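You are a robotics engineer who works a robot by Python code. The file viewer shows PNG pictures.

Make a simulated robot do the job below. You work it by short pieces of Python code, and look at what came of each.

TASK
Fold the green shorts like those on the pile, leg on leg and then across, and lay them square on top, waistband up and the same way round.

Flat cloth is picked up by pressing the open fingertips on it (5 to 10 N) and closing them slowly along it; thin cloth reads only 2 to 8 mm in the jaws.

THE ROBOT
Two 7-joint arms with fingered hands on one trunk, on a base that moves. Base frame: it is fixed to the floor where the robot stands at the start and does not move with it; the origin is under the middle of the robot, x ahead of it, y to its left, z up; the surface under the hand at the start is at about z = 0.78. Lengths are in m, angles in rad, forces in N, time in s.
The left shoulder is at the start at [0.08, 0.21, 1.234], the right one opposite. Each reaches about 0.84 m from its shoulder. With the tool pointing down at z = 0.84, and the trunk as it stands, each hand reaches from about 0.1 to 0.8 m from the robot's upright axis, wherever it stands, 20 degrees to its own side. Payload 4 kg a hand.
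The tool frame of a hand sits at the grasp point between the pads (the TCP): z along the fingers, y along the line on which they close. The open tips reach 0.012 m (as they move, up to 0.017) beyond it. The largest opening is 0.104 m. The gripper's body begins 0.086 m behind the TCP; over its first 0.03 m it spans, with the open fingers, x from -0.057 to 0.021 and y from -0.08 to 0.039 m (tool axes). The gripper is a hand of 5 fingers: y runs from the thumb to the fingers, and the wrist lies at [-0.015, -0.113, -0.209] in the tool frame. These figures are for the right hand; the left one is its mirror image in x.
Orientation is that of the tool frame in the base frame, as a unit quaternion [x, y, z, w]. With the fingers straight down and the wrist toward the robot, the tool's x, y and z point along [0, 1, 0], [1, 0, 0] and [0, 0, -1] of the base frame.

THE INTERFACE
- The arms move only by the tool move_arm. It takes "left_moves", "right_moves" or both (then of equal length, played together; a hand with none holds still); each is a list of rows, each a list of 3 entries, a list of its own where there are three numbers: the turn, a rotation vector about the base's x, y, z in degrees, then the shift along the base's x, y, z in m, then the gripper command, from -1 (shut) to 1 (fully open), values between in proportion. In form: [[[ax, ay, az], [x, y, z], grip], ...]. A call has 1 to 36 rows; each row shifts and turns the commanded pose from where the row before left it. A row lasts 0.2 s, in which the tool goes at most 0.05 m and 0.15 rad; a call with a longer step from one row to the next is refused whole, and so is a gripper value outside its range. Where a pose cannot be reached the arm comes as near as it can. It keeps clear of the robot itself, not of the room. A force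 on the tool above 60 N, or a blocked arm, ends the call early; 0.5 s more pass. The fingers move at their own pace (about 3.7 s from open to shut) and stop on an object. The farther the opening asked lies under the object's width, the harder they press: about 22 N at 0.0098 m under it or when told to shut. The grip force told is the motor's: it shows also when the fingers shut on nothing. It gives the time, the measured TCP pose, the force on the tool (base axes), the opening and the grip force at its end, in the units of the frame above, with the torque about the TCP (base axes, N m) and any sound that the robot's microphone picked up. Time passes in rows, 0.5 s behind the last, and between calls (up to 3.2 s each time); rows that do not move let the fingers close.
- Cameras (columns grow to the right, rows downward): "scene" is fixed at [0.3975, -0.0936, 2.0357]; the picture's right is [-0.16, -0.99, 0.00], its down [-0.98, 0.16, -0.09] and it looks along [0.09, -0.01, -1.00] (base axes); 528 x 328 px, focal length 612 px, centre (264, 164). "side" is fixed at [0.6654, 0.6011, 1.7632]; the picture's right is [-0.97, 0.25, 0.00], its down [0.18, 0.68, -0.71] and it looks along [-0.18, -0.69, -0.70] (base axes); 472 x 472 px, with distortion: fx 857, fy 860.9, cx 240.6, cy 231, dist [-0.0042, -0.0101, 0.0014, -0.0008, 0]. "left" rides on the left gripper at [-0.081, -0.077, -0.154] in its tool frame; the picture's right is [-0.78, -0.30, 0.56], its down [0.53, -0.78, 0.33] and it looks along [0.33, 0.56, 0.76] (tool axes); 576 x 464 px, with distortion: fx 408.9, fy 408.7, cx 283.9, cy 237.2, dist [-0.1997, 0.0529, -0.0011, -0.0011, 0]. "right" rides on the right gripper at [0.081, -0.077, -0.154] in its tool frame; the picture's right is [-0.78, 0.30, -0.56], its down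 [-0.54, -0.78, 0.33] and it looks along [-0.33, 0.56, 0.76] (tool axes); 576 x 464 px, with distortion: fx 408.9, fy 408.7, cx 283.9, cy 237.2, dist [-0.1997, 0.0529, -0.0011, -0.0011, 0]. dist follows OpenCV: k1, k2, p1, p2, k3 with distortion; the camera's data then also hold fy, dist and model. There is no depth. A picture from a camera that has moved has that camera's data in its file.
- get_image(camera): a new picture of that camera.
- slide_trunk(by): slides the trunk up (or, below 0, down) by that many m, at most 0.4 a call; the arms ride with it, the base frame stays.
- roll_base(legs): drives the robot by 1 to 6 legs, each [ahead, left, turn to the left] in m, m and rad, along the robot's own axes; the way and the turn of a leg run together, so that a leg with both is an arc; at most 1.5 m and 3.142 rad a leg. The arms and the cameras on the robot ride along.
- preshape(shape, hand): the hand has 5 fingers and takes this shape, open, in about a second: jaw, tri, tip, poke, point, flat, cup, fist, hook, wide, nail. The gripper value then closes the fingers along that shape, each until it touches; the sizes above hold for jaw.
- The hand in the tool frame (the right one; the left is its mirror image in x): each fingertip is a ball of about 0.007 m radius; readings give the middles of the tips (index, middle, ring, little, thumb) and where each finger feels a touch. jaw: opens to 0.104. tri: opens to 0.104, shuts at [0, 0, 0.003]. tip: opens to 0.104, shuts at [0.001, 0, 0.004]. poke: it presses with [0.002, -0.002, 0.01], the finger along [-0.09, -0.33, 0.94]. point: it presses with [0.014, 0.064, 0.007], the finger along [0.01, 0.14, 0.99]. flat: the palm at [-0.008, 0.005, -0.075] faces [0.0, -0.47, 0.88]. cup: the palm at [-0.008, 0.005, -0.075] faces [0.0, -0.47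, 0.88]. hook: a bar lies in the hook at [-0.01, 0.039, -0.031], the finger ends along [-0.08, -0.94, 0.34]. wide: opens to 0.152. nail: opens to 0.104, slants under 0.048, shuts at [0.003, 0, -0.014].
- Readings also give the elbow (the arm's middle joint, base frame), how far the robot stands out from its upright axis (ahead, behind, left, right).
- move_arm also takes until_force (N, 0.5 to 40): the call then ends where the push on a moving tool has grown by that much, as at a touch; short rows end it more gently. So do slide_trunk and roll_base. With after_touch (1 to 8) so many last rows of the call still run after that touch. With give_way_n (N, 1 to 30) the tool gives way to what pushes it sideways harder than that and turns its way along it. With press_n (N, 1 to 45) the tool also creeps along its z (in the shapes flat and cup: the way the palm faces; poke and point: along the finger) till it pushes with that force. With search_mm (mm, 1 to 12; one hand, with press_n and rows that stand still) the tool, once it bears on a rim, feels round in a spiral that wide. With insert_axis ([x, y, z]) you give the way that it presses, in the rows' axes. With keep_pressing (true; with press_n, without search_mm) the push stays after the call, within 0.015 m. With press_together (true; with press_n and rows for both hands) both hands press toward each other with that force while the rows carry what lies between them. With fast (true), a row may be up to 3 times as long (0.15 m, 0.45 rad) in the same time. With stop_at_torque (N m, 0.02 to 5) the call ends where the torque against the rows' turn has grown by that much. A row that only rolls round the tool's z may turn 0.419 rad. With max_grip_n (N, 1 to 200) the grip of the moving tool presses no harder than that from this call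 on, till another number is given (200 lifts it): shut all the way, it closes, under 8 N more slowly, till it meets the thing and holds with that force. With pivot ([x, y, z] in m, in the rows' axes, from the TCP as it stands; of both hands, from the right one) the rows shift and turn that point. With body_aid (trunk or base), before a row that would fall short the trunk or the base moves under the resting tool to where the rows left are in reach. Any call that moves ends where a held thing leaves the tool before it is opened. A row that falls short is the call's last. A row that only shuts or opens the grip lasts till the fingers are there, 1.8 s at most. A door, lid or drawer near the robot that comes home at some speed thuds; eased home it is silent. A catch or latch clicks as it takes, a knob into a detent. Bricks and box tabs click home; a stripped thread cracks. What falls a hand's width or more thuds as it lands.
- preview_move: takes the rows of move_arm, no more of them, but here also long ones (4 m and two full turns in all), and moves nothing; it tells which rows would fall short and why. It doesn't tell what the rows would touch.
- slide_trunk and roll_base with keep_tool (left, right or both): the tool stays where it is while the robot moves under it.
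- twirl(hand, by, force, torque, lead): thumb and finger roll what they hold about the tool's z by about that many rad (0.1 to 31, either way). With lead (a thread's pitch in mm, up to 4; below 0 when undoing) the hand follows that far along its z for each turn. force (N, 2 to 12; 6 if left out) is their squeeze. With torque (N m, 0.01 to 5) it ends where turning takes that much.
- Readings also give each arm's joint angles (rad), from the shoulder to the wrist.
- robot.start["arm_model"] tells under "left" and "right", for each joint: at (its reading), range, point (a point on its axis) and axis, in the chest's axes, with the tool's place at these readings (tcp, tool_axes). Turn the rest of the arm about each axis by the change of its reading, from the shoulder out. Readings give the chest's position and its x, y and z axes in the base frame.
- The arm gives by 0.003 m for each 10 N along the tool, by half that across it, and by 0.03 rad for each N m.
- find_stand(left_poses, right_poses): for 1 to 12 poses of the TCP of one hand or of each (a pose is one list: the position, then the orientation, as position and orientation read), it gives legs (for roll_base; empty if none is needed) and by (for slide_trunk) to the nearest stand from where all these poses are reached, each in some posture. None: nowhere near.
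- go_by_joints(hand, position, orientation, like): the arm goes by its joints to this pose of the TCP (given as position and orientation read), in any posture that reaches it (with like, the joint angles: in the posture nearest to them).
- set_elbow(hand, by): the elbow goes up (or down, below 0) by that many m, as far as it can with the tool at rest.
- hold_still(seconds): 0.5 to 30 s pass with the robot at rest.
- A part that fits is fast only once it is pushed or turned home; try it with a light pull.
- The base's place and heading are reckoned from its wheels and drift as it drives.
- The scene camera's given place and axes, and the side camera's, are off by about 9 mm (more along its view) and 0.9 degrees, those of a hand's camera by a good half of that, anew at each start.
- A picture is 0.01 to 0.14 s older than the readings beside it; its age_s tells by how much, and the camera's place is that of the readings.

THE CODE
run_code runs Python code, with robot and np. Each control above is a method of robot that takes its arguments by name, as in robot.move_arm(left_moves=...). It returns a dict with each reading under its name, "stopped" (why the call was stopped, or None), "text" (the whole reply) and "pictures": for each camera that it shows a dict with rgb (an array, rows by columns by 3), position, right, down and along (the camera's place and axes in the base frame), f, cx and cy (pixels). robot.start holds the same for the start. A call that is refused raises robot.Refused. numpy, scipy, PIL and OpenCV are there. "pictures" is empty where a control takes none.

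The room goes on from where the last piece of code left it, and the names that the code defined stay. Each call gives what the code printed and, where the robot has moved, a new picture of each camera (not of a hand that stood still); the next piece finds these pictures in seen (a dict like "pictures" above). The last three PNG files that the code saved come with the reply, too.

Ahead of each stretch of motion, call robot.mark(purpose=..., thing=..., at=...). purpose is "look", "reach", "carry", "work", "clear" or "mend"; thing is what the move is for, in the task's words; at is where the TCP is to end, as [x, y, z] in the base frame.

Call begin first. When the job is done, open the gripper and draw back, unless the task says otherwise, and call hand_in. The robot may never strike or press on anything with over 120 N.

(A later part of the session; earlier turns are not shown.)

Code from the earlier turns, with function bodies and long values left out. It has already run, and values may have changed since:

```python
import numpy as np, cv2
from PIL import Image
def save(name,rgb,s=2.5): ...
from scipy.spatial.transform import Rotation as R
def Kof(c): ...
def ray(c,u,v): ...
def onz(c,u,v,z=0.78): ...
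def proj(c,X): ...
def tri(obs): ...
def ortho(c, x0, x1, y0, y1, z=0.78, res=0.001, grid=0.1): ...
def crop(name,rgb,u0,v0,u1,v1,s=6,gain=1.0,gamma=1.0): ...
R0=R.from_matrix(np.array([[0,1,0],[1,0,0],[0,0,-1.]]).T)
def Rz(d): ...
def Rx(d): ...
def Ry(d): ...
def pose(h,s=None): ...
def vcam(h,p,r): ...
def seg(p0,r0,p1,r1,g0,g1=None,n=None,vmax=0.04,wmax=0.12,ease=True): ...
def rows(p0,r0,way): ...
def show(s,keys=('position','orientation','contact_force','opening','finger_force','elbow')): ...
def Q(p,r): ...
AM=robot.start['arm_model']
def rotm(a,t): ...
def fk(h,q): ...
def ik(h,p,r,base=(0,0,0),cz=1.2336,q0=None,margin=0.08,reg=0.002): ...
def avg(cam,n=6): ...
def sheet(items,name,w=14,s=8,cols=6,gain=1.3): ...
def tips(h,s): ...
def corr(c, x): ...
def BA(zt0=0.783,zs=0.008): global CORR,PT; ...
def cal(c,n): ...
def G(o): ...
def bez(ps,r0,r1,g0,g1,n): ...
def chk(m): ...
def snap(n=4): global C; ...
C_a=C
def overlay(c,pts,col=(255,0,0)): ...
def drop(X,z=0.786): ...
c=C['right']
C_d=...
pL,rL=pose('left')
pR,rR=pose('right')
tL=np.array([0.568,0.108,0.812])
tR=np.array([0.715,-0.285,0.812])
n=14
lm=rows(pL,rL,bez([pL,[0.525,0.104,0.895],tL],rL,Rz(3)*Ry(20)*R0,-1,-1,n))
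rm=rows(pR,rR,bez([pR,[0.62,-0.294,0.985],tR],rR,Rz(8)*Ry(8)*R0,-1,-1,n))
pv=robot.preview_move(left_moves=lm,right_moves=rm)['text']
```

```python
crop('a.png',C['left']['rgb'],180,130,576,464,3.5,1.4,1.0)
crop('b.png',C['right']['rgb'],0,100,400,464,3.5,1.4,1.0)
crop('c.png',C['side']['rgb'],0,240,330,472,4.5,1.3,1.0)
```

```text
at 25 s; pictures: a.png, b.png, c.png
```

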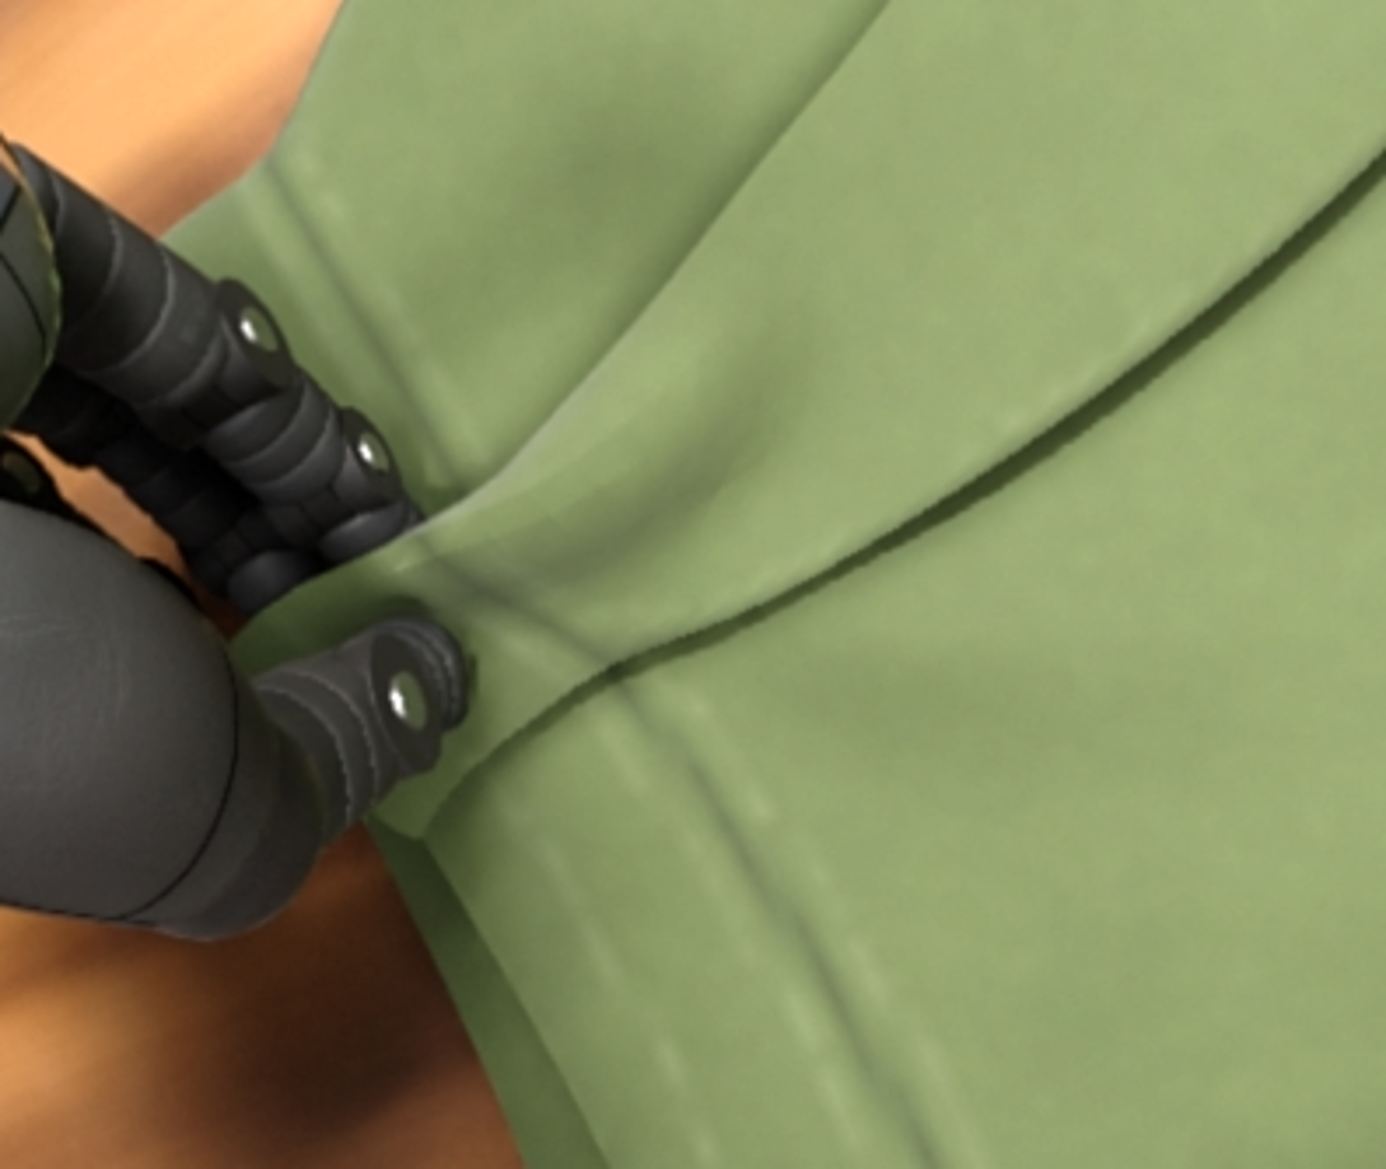

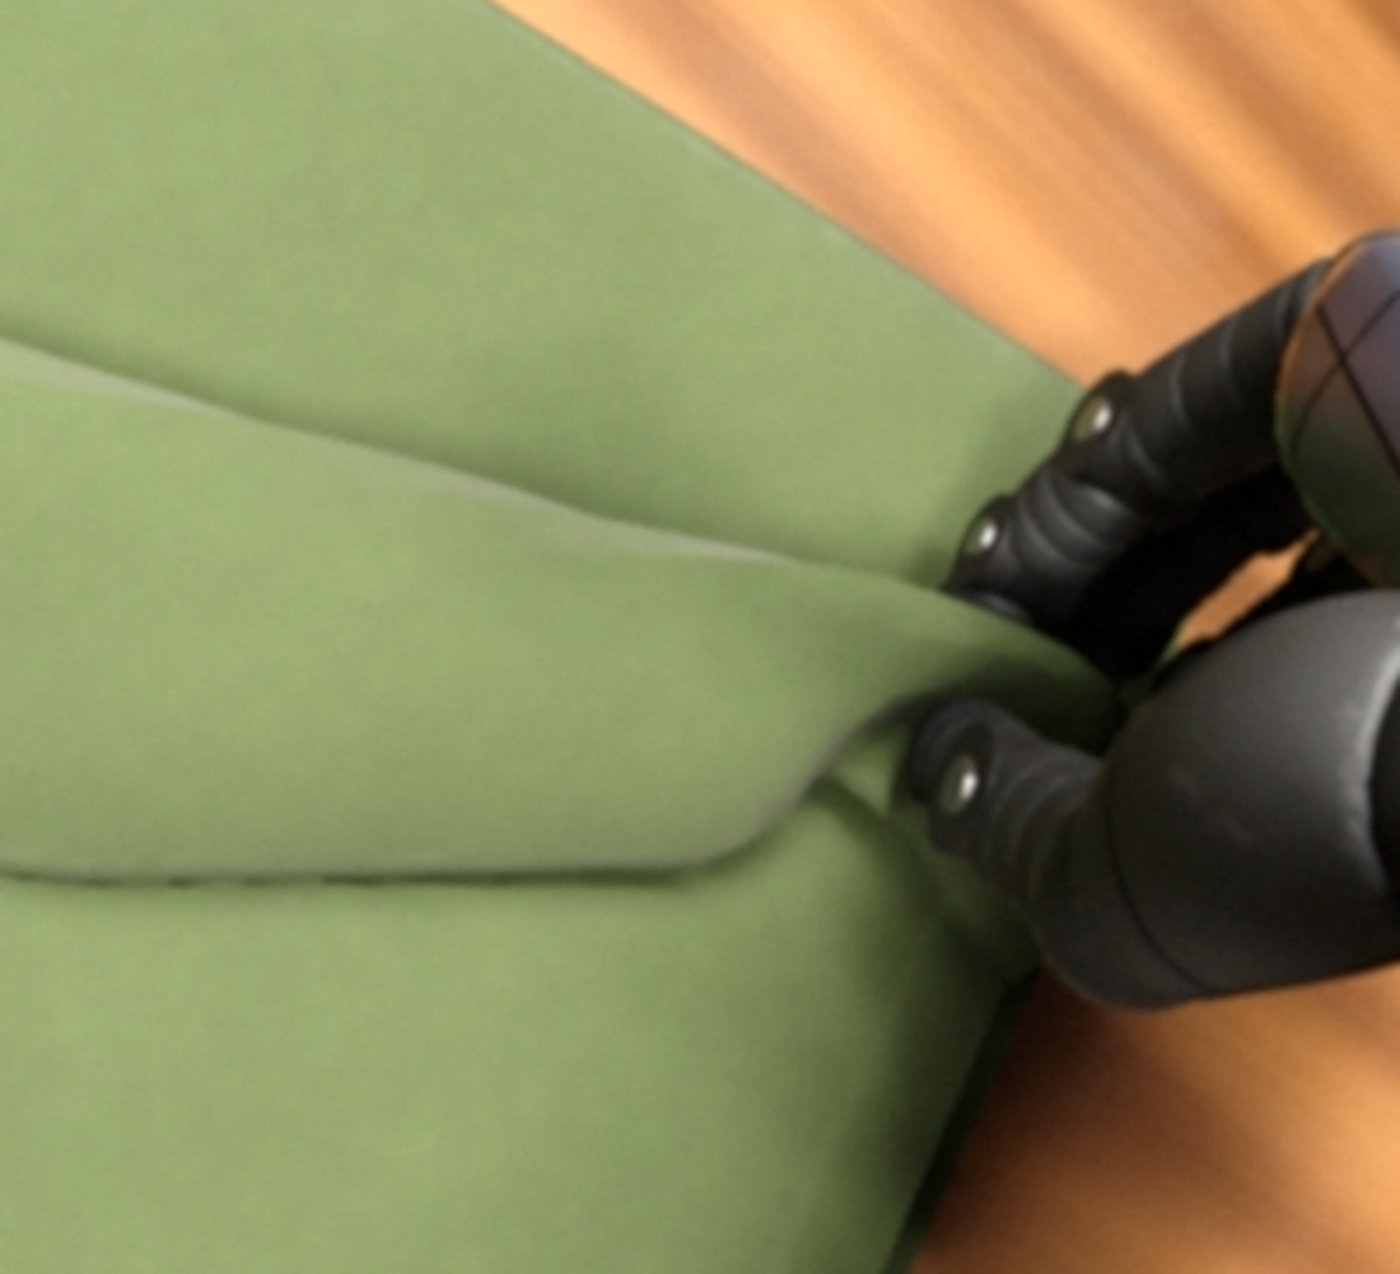

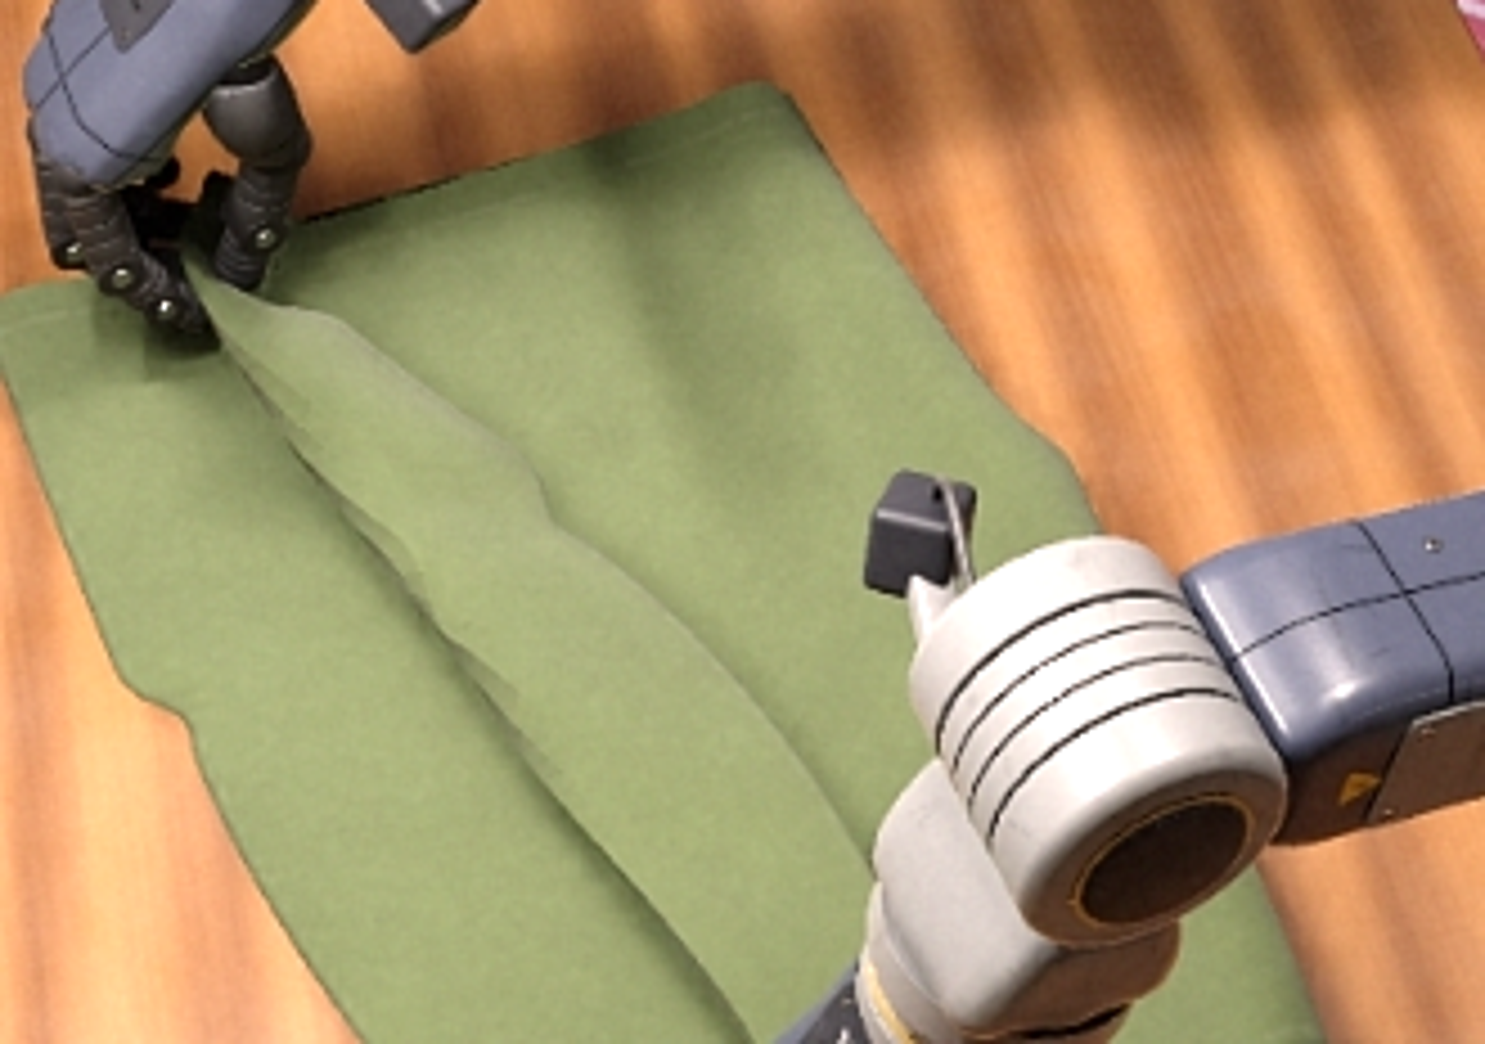

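```python
pL,rL=pose('left'); pR,rR=pose('right')
def release(p,yaw,lean0,lean1,o0,dy):
    way=[]; r0=Rz(yaw)*Ry(lean0)*R0
    th0=p+r0.apply([0,-(o0/2+0.0075),0.003])
    fw=[0,0,0.001,0.005,0.013,0.024,0.036,0.048,0.059,0.068,0.074,0.078,0.080,0.080]
    up=[0,0,0,0,0,0,0,0.001,0.005,0.014,0.028,0.046,0.064,0.078]
    for i,(f,u) in enumerate(zip(fw,up)):
        o=min(o0+0.0055*(i+1),0.066); a=np.clip((i-1)/10,0,1)
        r=Rz(yaw)*Ry(lean0+(lean1-lean0)*a)*R0
        th=th0+Rz(yaw).apply([f,dy*min(1,(i+1)/2),u])
        way.append((th-r.apply([0,-(o/2+0.0075),0.003]),r,G(o+0.003)))
    return way
lm=rows(pL,rL,release(pL,3,20,0,0.005,0.004)); rm=rows(pR,rR,release(pR,8,8,-25,0.009,0))
pv=robot.preview_move(left_moves=lm,right_moves=rm)['text']; print(pv,chk(rm))
if pv.startswith('every'):
    robot.mark(purpose='clear',thing='the green shorts, folded leg on leg',at=(pR+np.sum([m[1] for m in rm],0)).tolist())
    st=robot.move_arm(left_moves=lm,right_moves=rm); show(st); print(st['chest position'],st['right_joint angles'])
    snap(); C_f=C
    Image.fromarray(ortho(C['scene'],0.3,0.9,-0.45,0.25,z=0.79,res=0.0007,grid=0.05)).save('o.png')
```

```text
every row is in reach
left fingertips at the last pose, as now bent (base frame): [[0.69, 0.114, 0.888], [0.686, 0.129, 0.888], [0.68, 0.145, 0.891], [0.682, 0.162, 0.904], [0.673, 0.116, 0.891]]
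right fingertips at the last pose, as now bent (base frame): [[0.83, -0.262, 0.911], [0.833, -0.279, 0.911], [0.828, -0.296, 0.912], [0.826, -0.311, 0.924], [0.815, -0.269, 0.908]] (np.float64(0.0203), np.float64(0.058))
t 29.1 stopped None
left {'position': [0.6783, 0.118, 0.8922], 'orientation': [0.689, 0.725, -0.002, 0.0], 'contact_force': [0.8, 0.5, -0.7], 'opening': 0.0686, 'finger_force': 0.1, 'elbow': [0.288, 0.06, 0.997]}
right {'position': [0.8173, -0.2694, 0.9079], 'orientation': [0.643, 0.736, 0.162, 0.139], 'contact_force': [-1.2, -0.9, 0.1], 'opening': 0.068, 'finger_force': 0.1, 'elbow': [0.328, -0.31, 1.017]}
[0.0042, -0.001, 1.1537] [0.342, 1.154, -0.6, 0.567, 0.819, -0.578, -0.311]
at 29 s; pictures: scene, right, left, side, o.png
```

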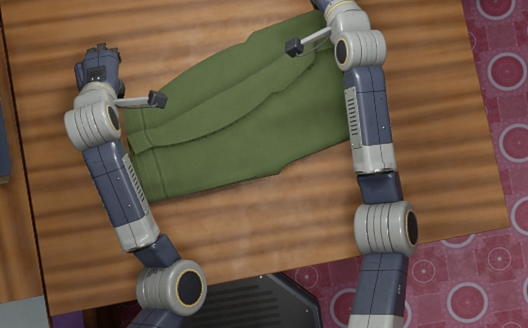

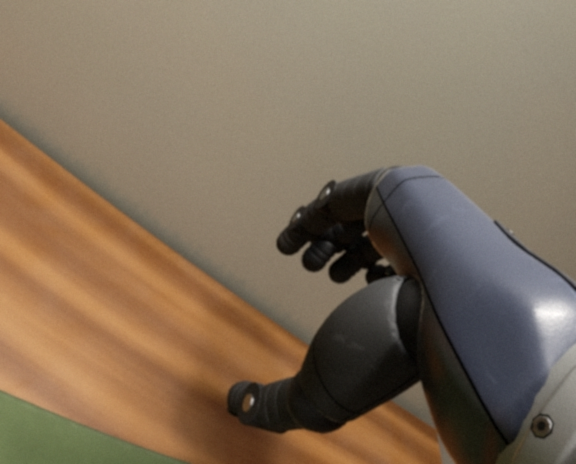

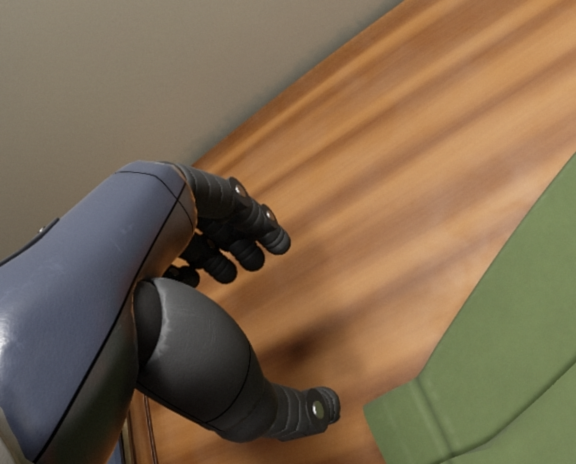

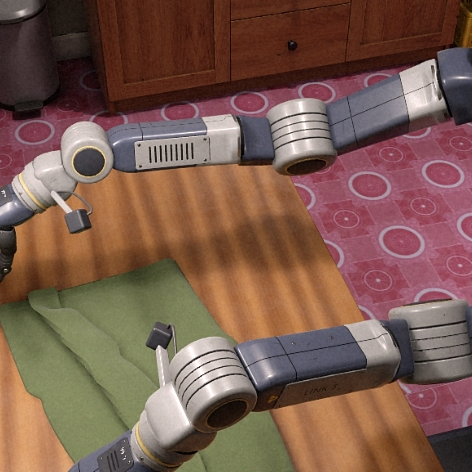

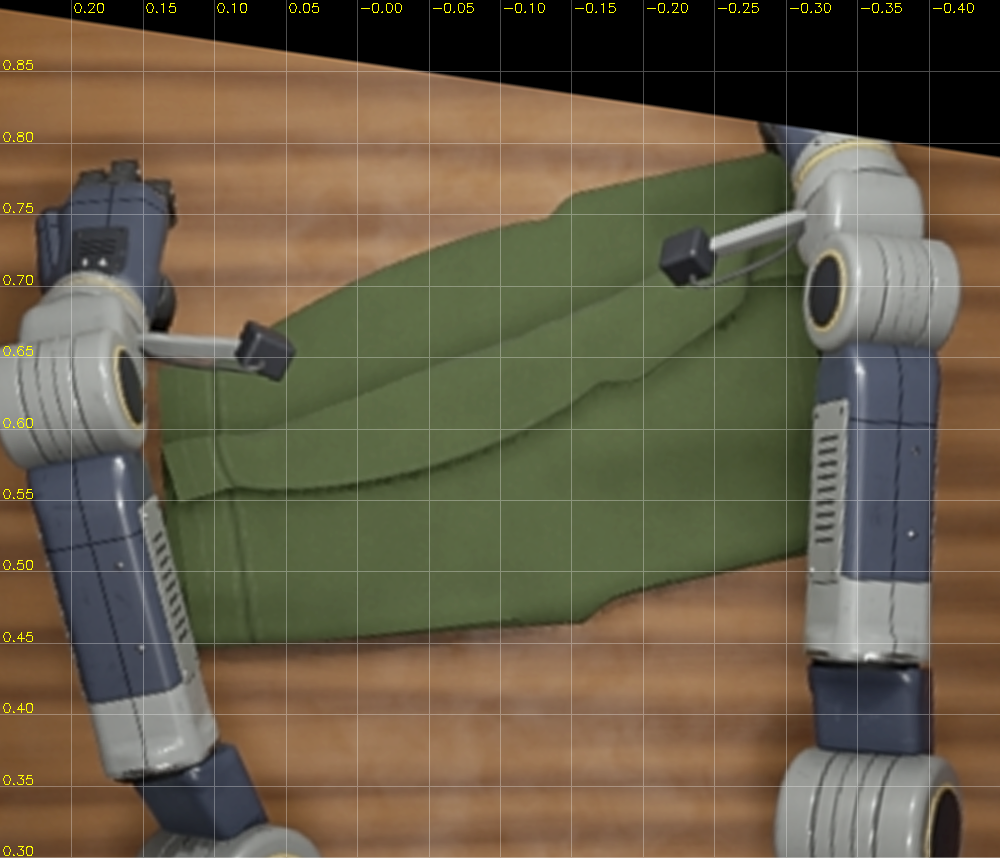

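```python
crop('c.png',C['side']['rgb'],0,250,200,420,7,1.3,1.0)
TIP={'right':(np.array([0.0063,0.0581,0.0031]),np.array([0.0005,-0.0597,0.0021])),'left':(np.array([-0.0059,0.058,0.0026]),np.array([-0.0002,-0.0585,0.0018]))}
def plow(h,th,yaw,tilt,zc,TIP=TIP):
    # thumb tip centre at th (x,y), index level with it; tilt: fingers lean outward about the closing axis
    ti,tt=TIP[h]; sg=1 if h=='right' else -1
    r=Rz(yaw)*Rx(sg*tilt)*R0
    d=r.apply(ti-tt); ax=np.cross(d,[0,0,1.]); ax/=np.linalg.norm(ax)
    r=R.from_rotvec(-ax*np.arcsin(d[2]/np.linalg.norm(d)))*r
    return np.array([th[0],th[1],zc])-r.apply(tt),r
p,r=plow('right',(0.8,-0.285),100,40,0.796); print(p,r.apply([0,0,1]),p+r.apply(TIP['right'][0]))
p,r=plow('left',(0.655,0.118),-65,30,0.796); print(p,r.apply([0,0,1]),p+r.apply(TIP['left'][0]))
def wd(h,p,r,base,cz):
    Rb=Rz(base[2]); s=np.array([base[0],base[1],cz])+Rb.apply(AM[h]['point'][1])
    w=np.array(p)+r.apply([0.015 if h=='left' else -0.015,-0.1135,-0.2092]); return np.linalg.norm(w-s)
for base in [(0,0,0),(0,0,15),(0,-0.15,15),(0,-0.15,22),(0,-0.2,20),(0,-0.2,28),(0,-0.25,22),(0,-0.25,30),(0,-0.3,30),(0,-0.3,38)]:
    print(base,[round(wd(*a,base,1.154),3) for a in [('right',*plow('right',(0.8,-0.285),95,40,0.796)),('left',*plow('left',(0.66,0.118),-62,35,0.796)),
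      ('right',(0.715,-0.135,0.798),Rz(80)*R0),('left',(0.50,-0.14,0.798),Rz(60)*R0),('left',(0.50,-0.14,0.798),Rz(80)*R0)]])
```

```text
[ 0.7913 -0.2259  0.7958] [-0.6289 -0.1304 -0.7665] [ 0.7745 -0.1698  0.796 ]
[0.6807 0.0654 0.7964] [-0.4593 -0.1965 -0.8663] [0.6994 0.0101 0.796 ]
(0, 0, 0) [np.float64(0.905), np.float64(0.703), np.float64(0.651), np.float64(0.585), np.float64(0.62)]
(0, 0, 15) [np.float64(0.86), np.float64(0.759), np.float64(0.604), np.float64(0.63), np.float64(0.667)]
(0, -0.15, 15) [np.float64(0.848), np.float64(0.774), np.float64(0.606), np.float64(0.532), np.float64(0.57)]
(0, -0.15, 22) [np.float64(0.828), np.float64(0.8), np.float64(0.583), np.float64(0.554), np.float64(0.592)]
(0, -0.2, 20) [np.float64(0.835), np.float64(0.803), np.float64(0.597), np.float64(0.522), np.float64(0.56)]
(0, -0.2, 28) [np.float64(0.812), np.float64(0.833), np.float64(0.572), np.float64(0.547), np.float64(0.585)]
(0, -0.25, 22) [np.float64(0.833), np.float64(0.824), np.float64(0.602), np.float64(0.506), np.float64(0.544)]
(0, -0.25, 30) [np.float64(0.81), np.float64(0.854), np.float64(0.577), np.float64(0.532), np.float64(0.57)]
(0, -0.3, 30) [np.float64(0.816), np.float64(0.87), np.float64(0.591), np.float64(0.515), np.float64(0.553)]
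(0, -0.3, 38) [np.float64(0.795), np.float64(0.901), np.float64(0.567), np.float64(0.541), np.float64(0.578)]
at 29 s; pictures: c.png
```

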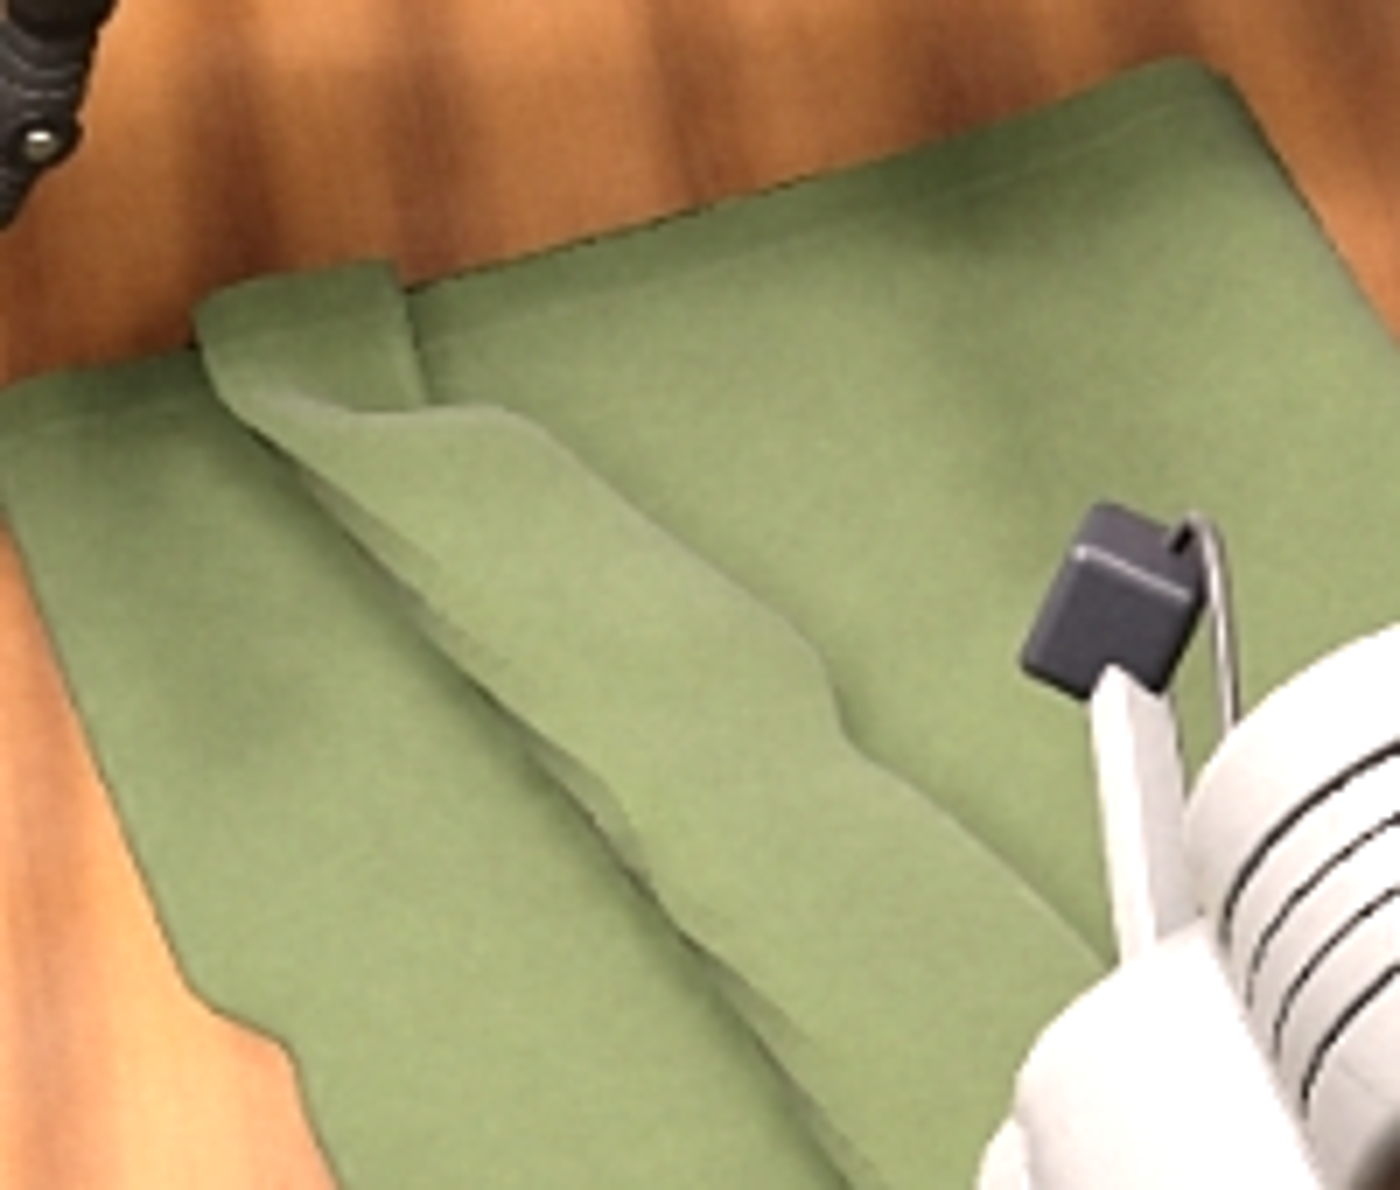

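```python
def plow(h,th,yaw,tilt,zc,TIP=TIP):
    ti,tt=TIP[h]; sg=-1 if h=='right' else 1
    r=Rz(yaw)*Rx(-sg*tilt)*R0
    if r.apply([0,0,1])[0]<0: r=Rz(yaw)*Rx(sg*tilt)*R0
    d=r.apply(ti-tt); ax=np.cross(d,[0,0,1.]); ax/=np.linalg.norm(ax)
    r=R.from_rotvec(-ax*np.arcsin(d[2]/np.linalg.norm(d)))*r
    return np.array([th[0],th[1],zc])-r.apply(tt),r
p,r=plow('right',(0.8,-0.285),100,40,0.796); print(p,r.apply([0,0,1]),p+r.apply(TIP['right'][0]))
p,r=plow('left',(0.655,0.118),-65,30,0.796); print(p,r.apply([0,0,1]),p+r.apply(TIP['left'][0]))
for base in [(0,0,0),(0,0,15),(0,-0.15,15),(0,-0.15,22),(0,-0.2,20),(0,-0.2,28),(0,-0.25,22),(0,-0.25,30),(0,-0.3,30),(0,-0.3,38)]:
    print(base,[float(round(wd(*a,base,1.154),3)) for a in [('right',*plow('right',(0.8,-0.285),95,40,0.796)),('right',*plow('right',(0.8,-0.285),70,42,0.796)),('left',*plow('left',(0.66,0.118),-62,35,0.796)),
      ('right',(0.715,-0.135,0.798),Rz(80)*R0),('left',(0.50,-0.14,0.798),Rz(60)*R0),('left',(0.50,-0.14,0.798),Rz(80)*R0)]])
```

```text
[ 0.7887 -0.2265  0.8002] [ 0.627   0.1402 -0.7663] [ 0.7758 -0.1696  0.796 ]
[0.679  0.0647 0.7994] [ 0.4633  0.187  -0.8662] [0.7001 0.0104 0.796 ]
(0, 0, 0) [0.651, 0.618, 0.5, 0.651, 0.585, 0.62]
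(0, 0, 15) [0.61, 0.575, 0.556, 0.604, 0.63, 0.667]
(0, -0.15, 15) [0.585, 0.564, 0.548, 0.606, 0.532, 0.57]
(0, -0.15, 22) [0.566, 0.544, 0.574, 0.583, 0.554, 0.592]
(0, -0.2, 20) [0.571, 0.554, 0.572, 0.597, 0.522, 0.56]
(0, -0.2, 28) [0.55, 0.531, 0.602, 0.572, 0.547, 0.585]
(0, -0.25, 22) [0.568, 0.556, 0.59, 0.602, 0.506, 0.544]
(0, -0.25, 30) [0.546, 0.532, 0.62, 0.577, 0.532, 0.57]
(0, -0.3, 30) [0.551, 0.543, 0.634, 0.591, 0.515, 0.553]
(0, -0.3, 38) [0.531, 0.521, 0.664, 0.567, 0.541, 0.578]
at 29 s; pictures: none, as the robot has not moved
```

```python
def leg_to(x,y,hd,s=None):
    s=s or st; x0,y0,h0=s['robot x, y, heading']; dth=np.radians(hd)-h0
    d=rotm([0,0,1],-(h0+dth/2))[:2,:2]@np.array([x-x0,y-y0])
    if abs(dth)>1e-6: d=d*(dth/2)/np.sin(dth/2)
    return [float(d[0]),float(d[1]),float(dth)]
lg=leg_to(-0.003,-0.2,24); print(lg)
robot.mark(purpose='mend',thing='the turned-back edge of the green shorts',at=[0.64,-0.245,0.80])
st=robot.roll_base(legs=[lg]); print(st['text'])
snap(); C_g=C
Image.fromarray(ortho(C['scene'],0.1,0.9,-0.5,0.3,z=0.79,res=0.0008,grid=0.05)).save('o.png')
```

```text
[-0.04952307478442705, -0.1995311764448353, 0.4158790204786391]
t: 31.3
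left_position: [0.5703, 0.1691, 0.8923]
left_orientation: [0.531, 0.848, -0.002, 0.001]
left_contact_force: [-0.2, 1.8, -0.2]
left_moment: [-0.07, 0.0, -0.24]
left_opening: 0.0686
left_finger_force: 0.1
left_shape: jaw
left_fingertips: [[-0.0063, 0.041, 0.0038], [0.0107, 0.0404, 0.005], [0.0284, 0.0425, -0.0001], [0.0432, 0.0426, -0.0118], [-0.0002, -0.043, 0.0035]]
left_joint angles: [-0.569, 1.065, 0.829, 1.107, -0.649, -1.248, -0.147]
left_elbow: [0.234, -0.036, 0.996]
right_position: [0.8495, -0.1332, 0.9083]
right_orientation: [0.483, 0.849, 0.187, 0.104]
right_contact_force: [0.4, -0.4, 1.1]
right_moment: [-0.02, 0.2, 0.12]
right_opening: 0.068
right_finger_force: 0.1
right_shape: jaw
right_fingertips: [[0.0061, 0.0413, 0.0042], [-0.0113, 0.0414, 0.0039], [-0.0268, 0.042, -0.0001], [-0.0426, 0.0424, -0.0127], [-0.0005, -0.0426, 0.003]]
right_joint angles: [0.344, 1.15, -0.6, 0.576, 0.813, -0.581, -0.305]
right_elbow: [0.416, -0.362, 1.016]
trunk travel left (down, up): [-0.529, 0.311]
robot x, y, heading: [-0.0062, -0.2003, 0.403]
stands out: [0.87, 0.27, 0.3, 0.38]
chest position: [-0.0031, -0.2031, 1.1537]
chest axes: [[0.9206, 0.3905, -0.0037], [-0.3905, 0.9206, 0.0008], [0.0038, 0.0007, 1.0]]
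at 31 s; pictures: scene, right, left, side, o.png
```

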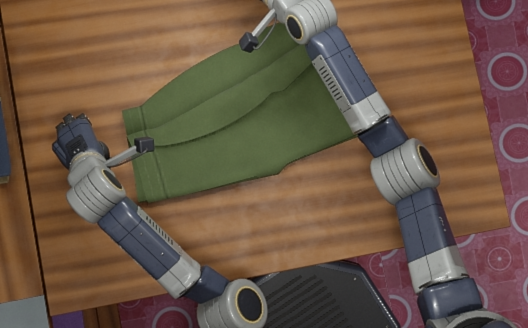

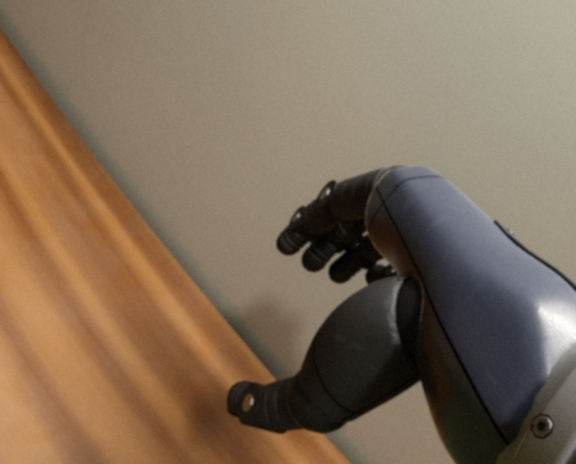

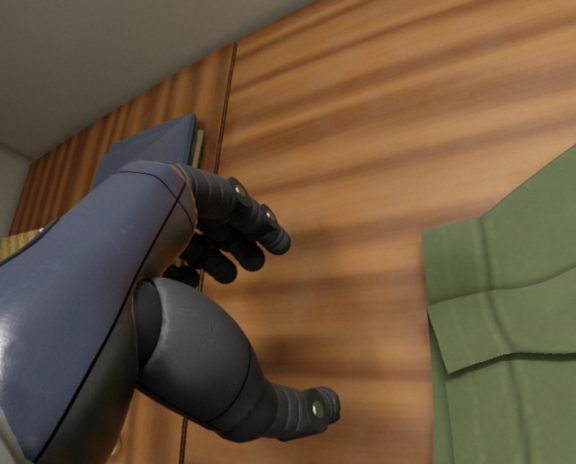

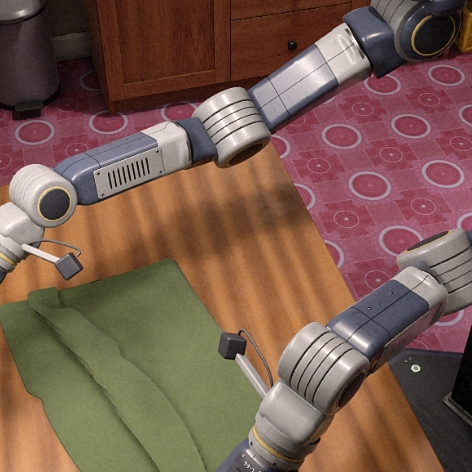

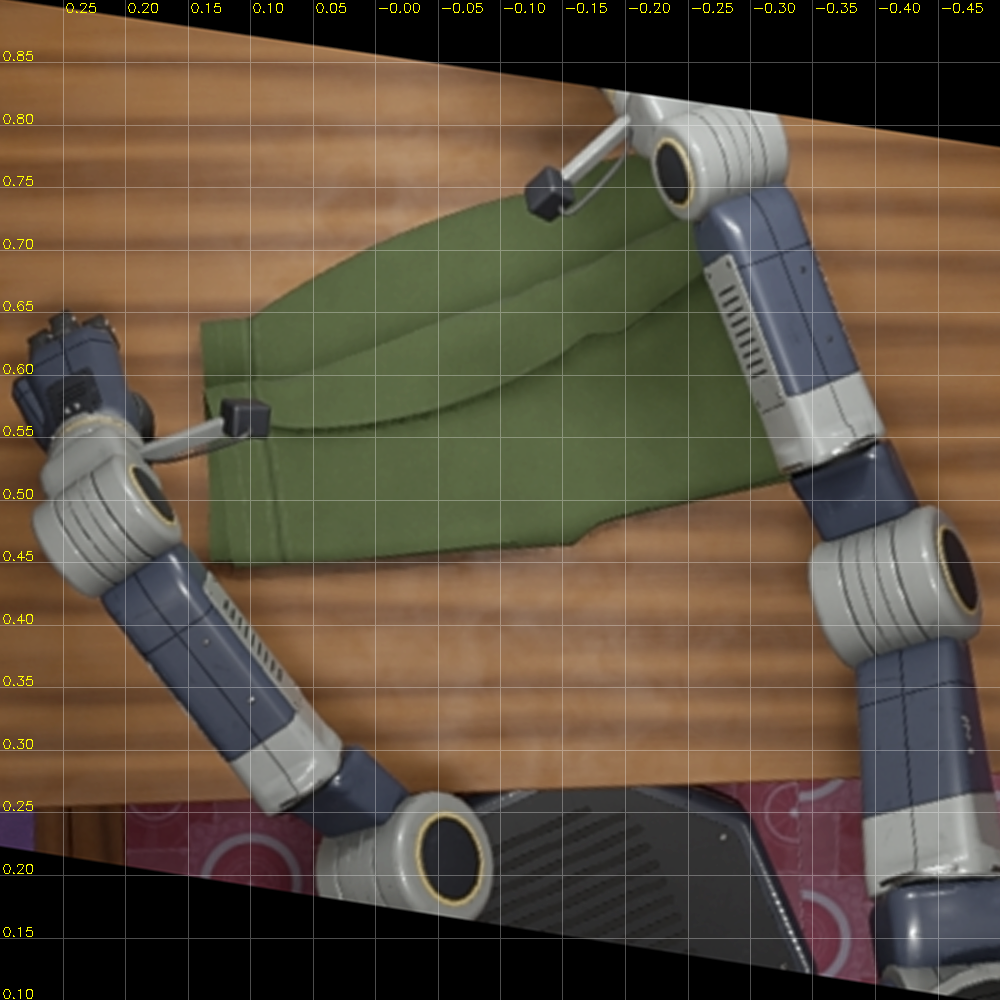

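```python
c=C['left']
print(onz(c,423,229,0.787),onz(C_f['left'],363,405,0.787),onz(C_d['left'],270.5,174.5,0.787),onz(C['scene'],122,110,0.787))
print('gap line',onz(c,236,42,0.78),onz(c,184,455,0.78),onz(C_f['left'],155,455,0.78),onz(C_a['left'],106,56,0.78))
ti=tips('left',st); print(proj(C['scene'],ti), ti)
ZC=0.7955
pL,rL=pose('left'); pR,rR=pose('right')
sL=plow('left',(0.520,0.100),-80,30,ZC+0.015); sR=plow('right',(0.665,-0.296),118,30,ZC+0.015)
n=20
lm=rows(pL,rL,bez([pL,[0.52,0.07,0.89],sL[0]],rL,sL[1],G(0.069),1,n))
rm=rows(pR,rR,bez([pR,[0.66,-0.23,0.91],sR[0]],rR,sR[1],G(0.069),1,n))
print(chk(lm),chk(rm))
def stroke(ts):
    a=[plow('left',np.array([0.520,0.100])+t*np.array([0.140,0.017]),-80+t*18,30+10*t,ZC) for t in ts]
    b=[plow('right',np.array([0.665,-0.296])+t*np.array([0.140,0.013]),118-t*19,30+10*t,ZC) for t in ts]
    return [(p,r,1) for p,r in a],[(p,r,1) for p,r in b]
a,b=stroke(np.linspace(0,1,8))
print(robot.preview_move(left_moves=lm+rows(*sL,a),right_moves=rm+rows(*sR,b))['text'])
def ikpath(h,way,base=None,cz=None,q=None):
    base=base or (*st['chest position'][:2],np.degrees(st['robot x, y, heading'][2])); cz=cz or st['chest position'][2]
    q=np.array(st[h+'_joint angles'] if q is None else q)
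    for i,(p,r,*_) in enumerate(way):
        q,e,er,pts=ik(h,p,r,base,cz,q)
        print(h,i,q.round(2),round(e,3),round(er,3),'elb',pts[3].round(3),'wr',pts[5].round(3))
    return q
ikpath('left',[sL]+a[::3]); ikpath('right',[sR]+b[::3])
```

```text
[0.6471 0.1342 0.787 ] [0.6437 0.1405 0.787 ] [0.6438 0.1414 0.787 ] [0.643  0.1392 0.787 ]
gap line [0.9457 0.3556 0.78  ] [0.4702 0.3438 0.78  ] [0.6624 0.3564 0.78  ] [0.9315 0.3634 0.78  ]
[[ 90.727  121.5237]
 [ 83.5357 126.941 ]
 [ 74.2596 130.957 ]
 [ 65.6829 134.5692]
 [112.6723 159.8018]] [[0.6099 0.1813 0.8884]
 [0.602  0.1963 0.8872]
 [0.5961 0.2132 0.8922]
 [0.5898 0.2266 0.9038]
 [0.5317 0.1501 0.8889]]
(np.float64(0.0102), np.float64(0.118)) (np.float64(0.0188), np.float64(0.095))
every row is in reach
left fingertips at the last pose, as now bent (base frame): [[0.704, 0.028, 0.794], [0.716, 0.034, 0.805], [0.725, 0.039, 0.819], [0.728, 0.041, 0.838], [0.668, 0.104, 0.795]]
right fingertips at the last pose, as now bent (base frame): [[0.786, -0.184, 0.794], [0.799, -0.183, 0.805], [0.809, -0.181, 0.819], [0.813, -0.18, 0.839], [0.803, -0.266, 0.796]]
left 0 [-0.54  0.75  0.74  1.18  0.32 -1.56 -2.04] 0.0 0.0 elb [ 0.176 -0.017  0.925] wr [0.419 0.144 0.999]
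left 1 [-0.53  0.73  0.74  1.15  0.33 -1.53 -2.07] 0.0 0.0 elb [ 0.172 -0.017  0.922] wr [0.419 0.144 0.984]
left 2 [-0.5   0.85  0.73  0.92  0.28 -1.25 -2.05] 0.0 0.0 elb [ 0.199 -0.012  0.945] wr [0.46  0.133 0.977]
left 3 [-0.43  0.99  0.71  0.6   0.22 -0.93 -2.02] 0.0 0.0 elb [0.228 0.003 0.978] wr [0.506 0.119 0.968]
right 0 [ 0.84  0.79 -0.72  1.11  1.29 -1.47 -1.99] 0.0 0.0 elb [ 0.327 -0.462  0.932] wr [ 0.612 -0.392  1.   ]
right 1 [ 0.84  0.77 -0.73  1.09  1.28 -1.45 -2.03] 0.0 0.0 elb [ 0.324 -0.46   0.929] wr [ 0.612 -0.392  0.985]
right 2 [ 0.72  0.86 -0.67  0.87  1.31 -1.25 -2.06] 0.0 0.0 elb [ 0.353 -0.445  0.948] wr [ 0.646 -0.383  0.977]
right 3 [ 0.59  0.98 -0.6   0.59  1.35 -1.05 -2.13] 0.0 0.0 elb [ 0.384 -0.419  0.974] wr [ 0.68  -0.368  0.968]
at 31 s; pictures: scene, side
```

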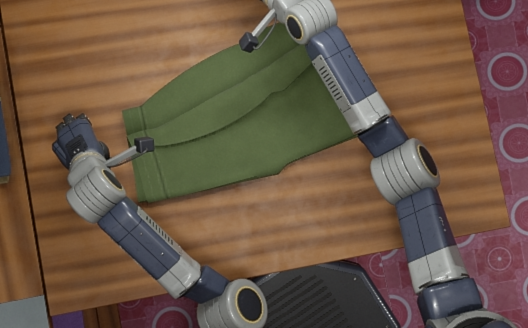

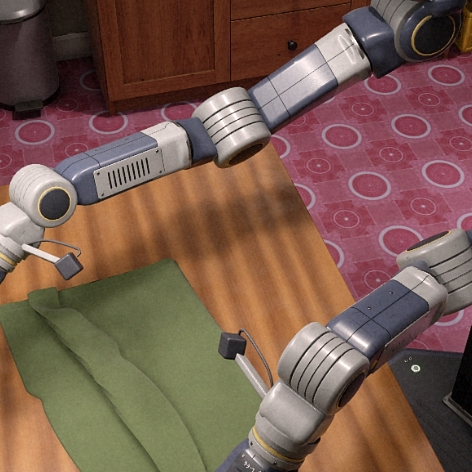

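```python
OFF=np.array([0.003,-0.007])
def stroke(ts,dz=0,TIP=TIP):
    a=[plow('left',OFF+np.array([0.520,0.100])+t*np.array([0.140,0.017]),-80+t*18,30+10*t,ZC+dz,TIP) for t in ts]
    b=[plow('right',OFF+np.array([0.665,-0.296])+t*np.array([0.140,0.013]),118-t*19,30+10*t,ZC+dz,TIP) for t in ts]
    return [(p,r,1) for p,r in a],[(p,r,1) for p,r in b]
(sL,),(sR,)=stroke([0],0.010)
n=18
gs=lambda way:[(p,r,min(1,G(0.069)+0.11*(i+1))) for i,(p,r,g) in enumerate(way)]
lm=rows(pL,rL,gs(bez([pL,[0.52,0.06,0.89],sL[0]],rL,sL[1],1,1,n)))
rm=rows(pR,rR,gs(bez([pR,[0.65,-0.24,0.91],sR[0]],rR,sR[1],1,1,n)))
print(chk(lm),chk(rm))
st=robot.move_arm(left_moves=lm,right_moves=rm); show(st)
for h in ('left','right'): print(h,tips(h,st),st[h+'_fingertips'])
snap(); C_h=C
Image.fromarray(ortho(C['scene'],0.3,0.9,-0.45,0.25,z=0.79,res=0.0007,grid=0.05)).save('o.png')
```

```text
(np.float64(0.0121), np.float64(0.131)) (np.float64(0.0217), np.float64(0.105))
t 35.4 stopped None
left {'position': [0.5322, 0.036, 0.8087], 'orientation': [0.962, 0.088, 0.257, -0.009], 'contact_force': [0.1, 0.2, 0.1], 'opening': 0.0977, 'finger_force': 0.0, 'elbow': [0.167, -0.008, 0.917]}
right {'position': [0.6382, -0.2517, 0.8102], 'orientation': [-0.231, 0.938, 0.077, 0.246], 'contact_force': [0.6, -0.3, 1.2], 'opening': 0.0969, 'finger_force': 0.0, 'elbow': [0.326, -0.476, 0.938]}
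left [[ 0.5381 -0.0209  0.8047]
 [ 0.5539 -0.0191  0.8123]
 [ 0.5667 -0.0191  0.824 ]
 [ 0.5699 -0.0137  0.8482]
 [ 0.5226  0.0945  0.8058]] [[-0.0063, 0.0569, 0.0028], [0.0112, 0.0581, 0.0041], [0.0279, 0.0607, 0.0003], [0.0435, 0.0566, -0.0188], [0.0, -0.0593, 0.0014]]
right [[ 0.6062 -0.2024  0.8059]
 [ 0.6213 -0.194   0.8139]
 [ 0.6321 -0.1882  0.8259]
 [ 0.6379 -0.1917  0.8482]
 [ 0.6672 -0.3045  0.8063]] [[0.0073, 0.0584, 0.0028], [-0.0116, 0.0589, 0.0045], [-0.0282, 0.0593, 0.0002], [-0.0424, 0.0542, -0.0176], [0.0004, -0.0603, 0.0021]]
at 38 s; pictures: scene, right, left, side, o.png
```

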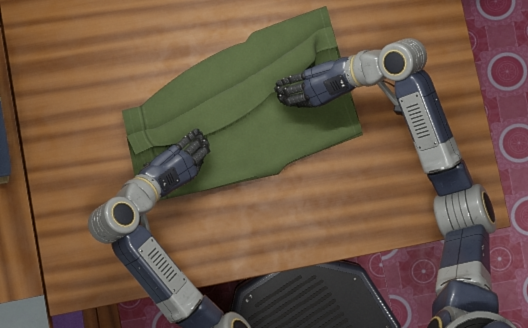

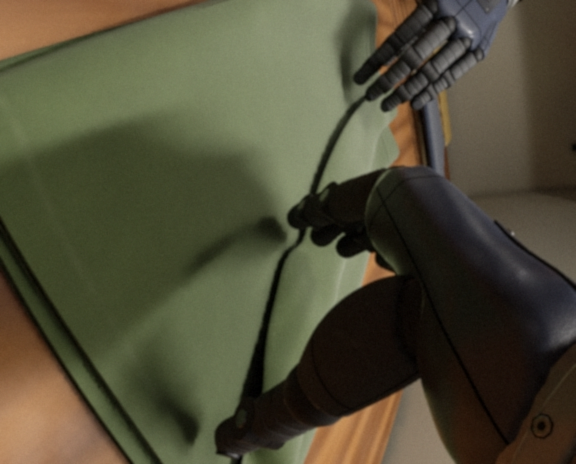

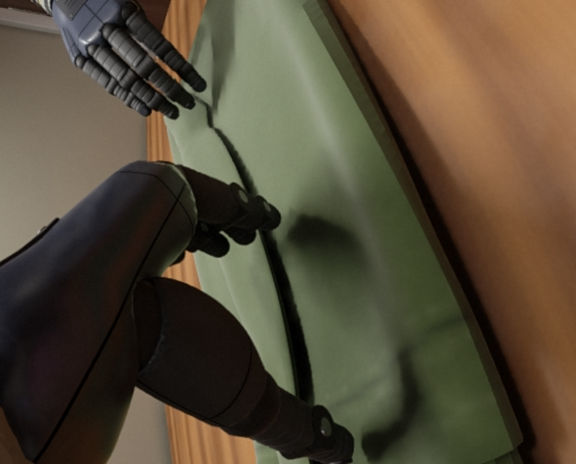

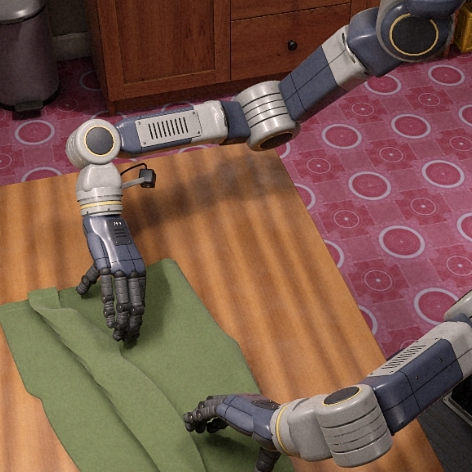

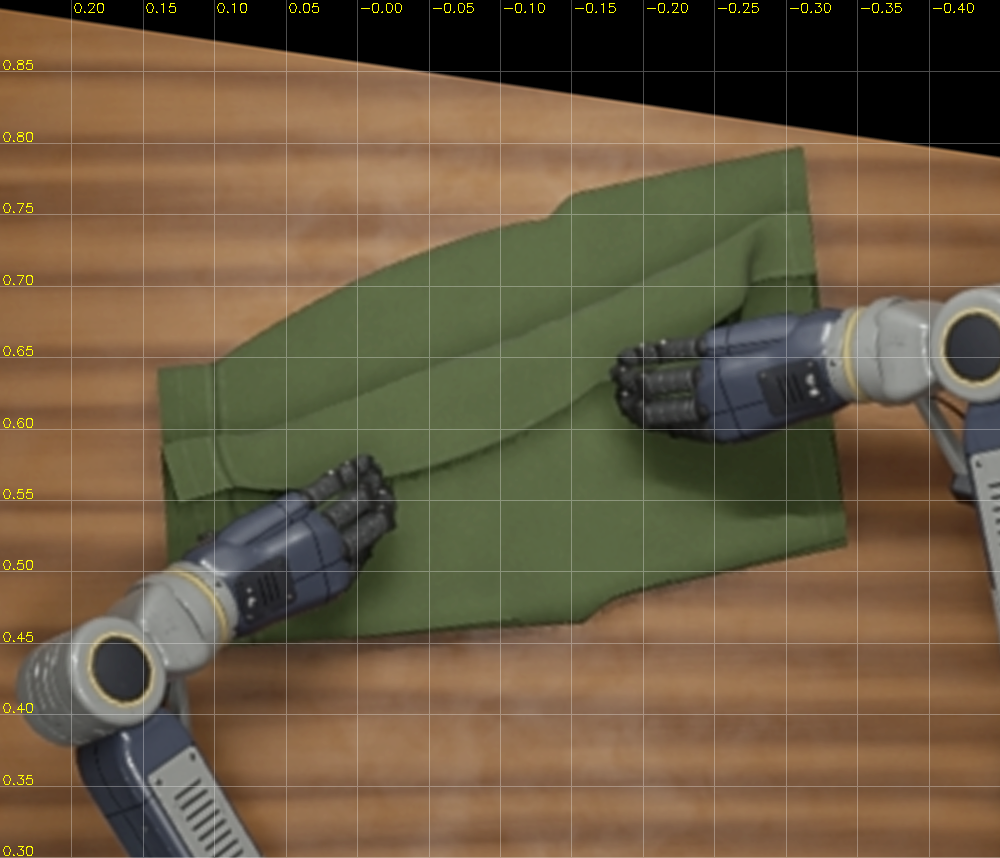

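```python
crop('a.png',C['left']['rgb'],130,0,560,464,3,1.5,0.8)
crop('b.png',C['right']['rgb'],0,0,450,464,3,1.5,0.8)
print(C['left']['position'],C['right']['position'])
def unoff(c):
    d=dict(c); d['position']=np.array(c['position'])-np.r_[OFF,0]; return d
cl,cr=unoff(C['left']),unoff(C['right'])
for z in (0.787,0.793,0.799):
    print(z,onz(cl,268,250,z),onz(cl,275,250,z),onz(cl,298,380,z),onz(cl,311,380,z),'fold',onz(cl,520,440,z),onz(cl,524,440,z),onz(cl,320,3,z))
```

```text
[0.3738 0.0853 0.9005] [ 0.5478 -0.3944  0.906 ]
0.787 [ 0.5737 -0.0147  0.787 ] [ 0.5652 -0.0103  0.787 ] [0.5699 0.067  0.787 ] [0.5566 0.0697 0.787 ] fold [0.449  0.1121 0.787 ] [0.4477 0.1123 0.787 ] [ 0.4613 -0.1113  0.787 ]
0.793 [ 0.5629 -0.009   0.793 ] [ 0.5549 -0.0049  0.793 ] [0.5594 0.0683 0.793 ] [0.5468 0.0709 0.793 ] fold [0.4449 0.1111 0.793 ] [0.4436 0.1113 0.793 ] [ 0.4565 -0.1005  0.793 ]
0.799 [ 0.5522 -0.0034  0.799 ] [0.5446 0.0005 0.799 ] [0.5488 0.0697 0.799 ] [0.537  0.0721 0.799 ] fold [0.4408 0.11   0.799 ] [0.4396 0.1102 0.799 ] [ 0.4517 -0.0898  0.799 ]
at 38 s; pictures: a.png, b.png
```

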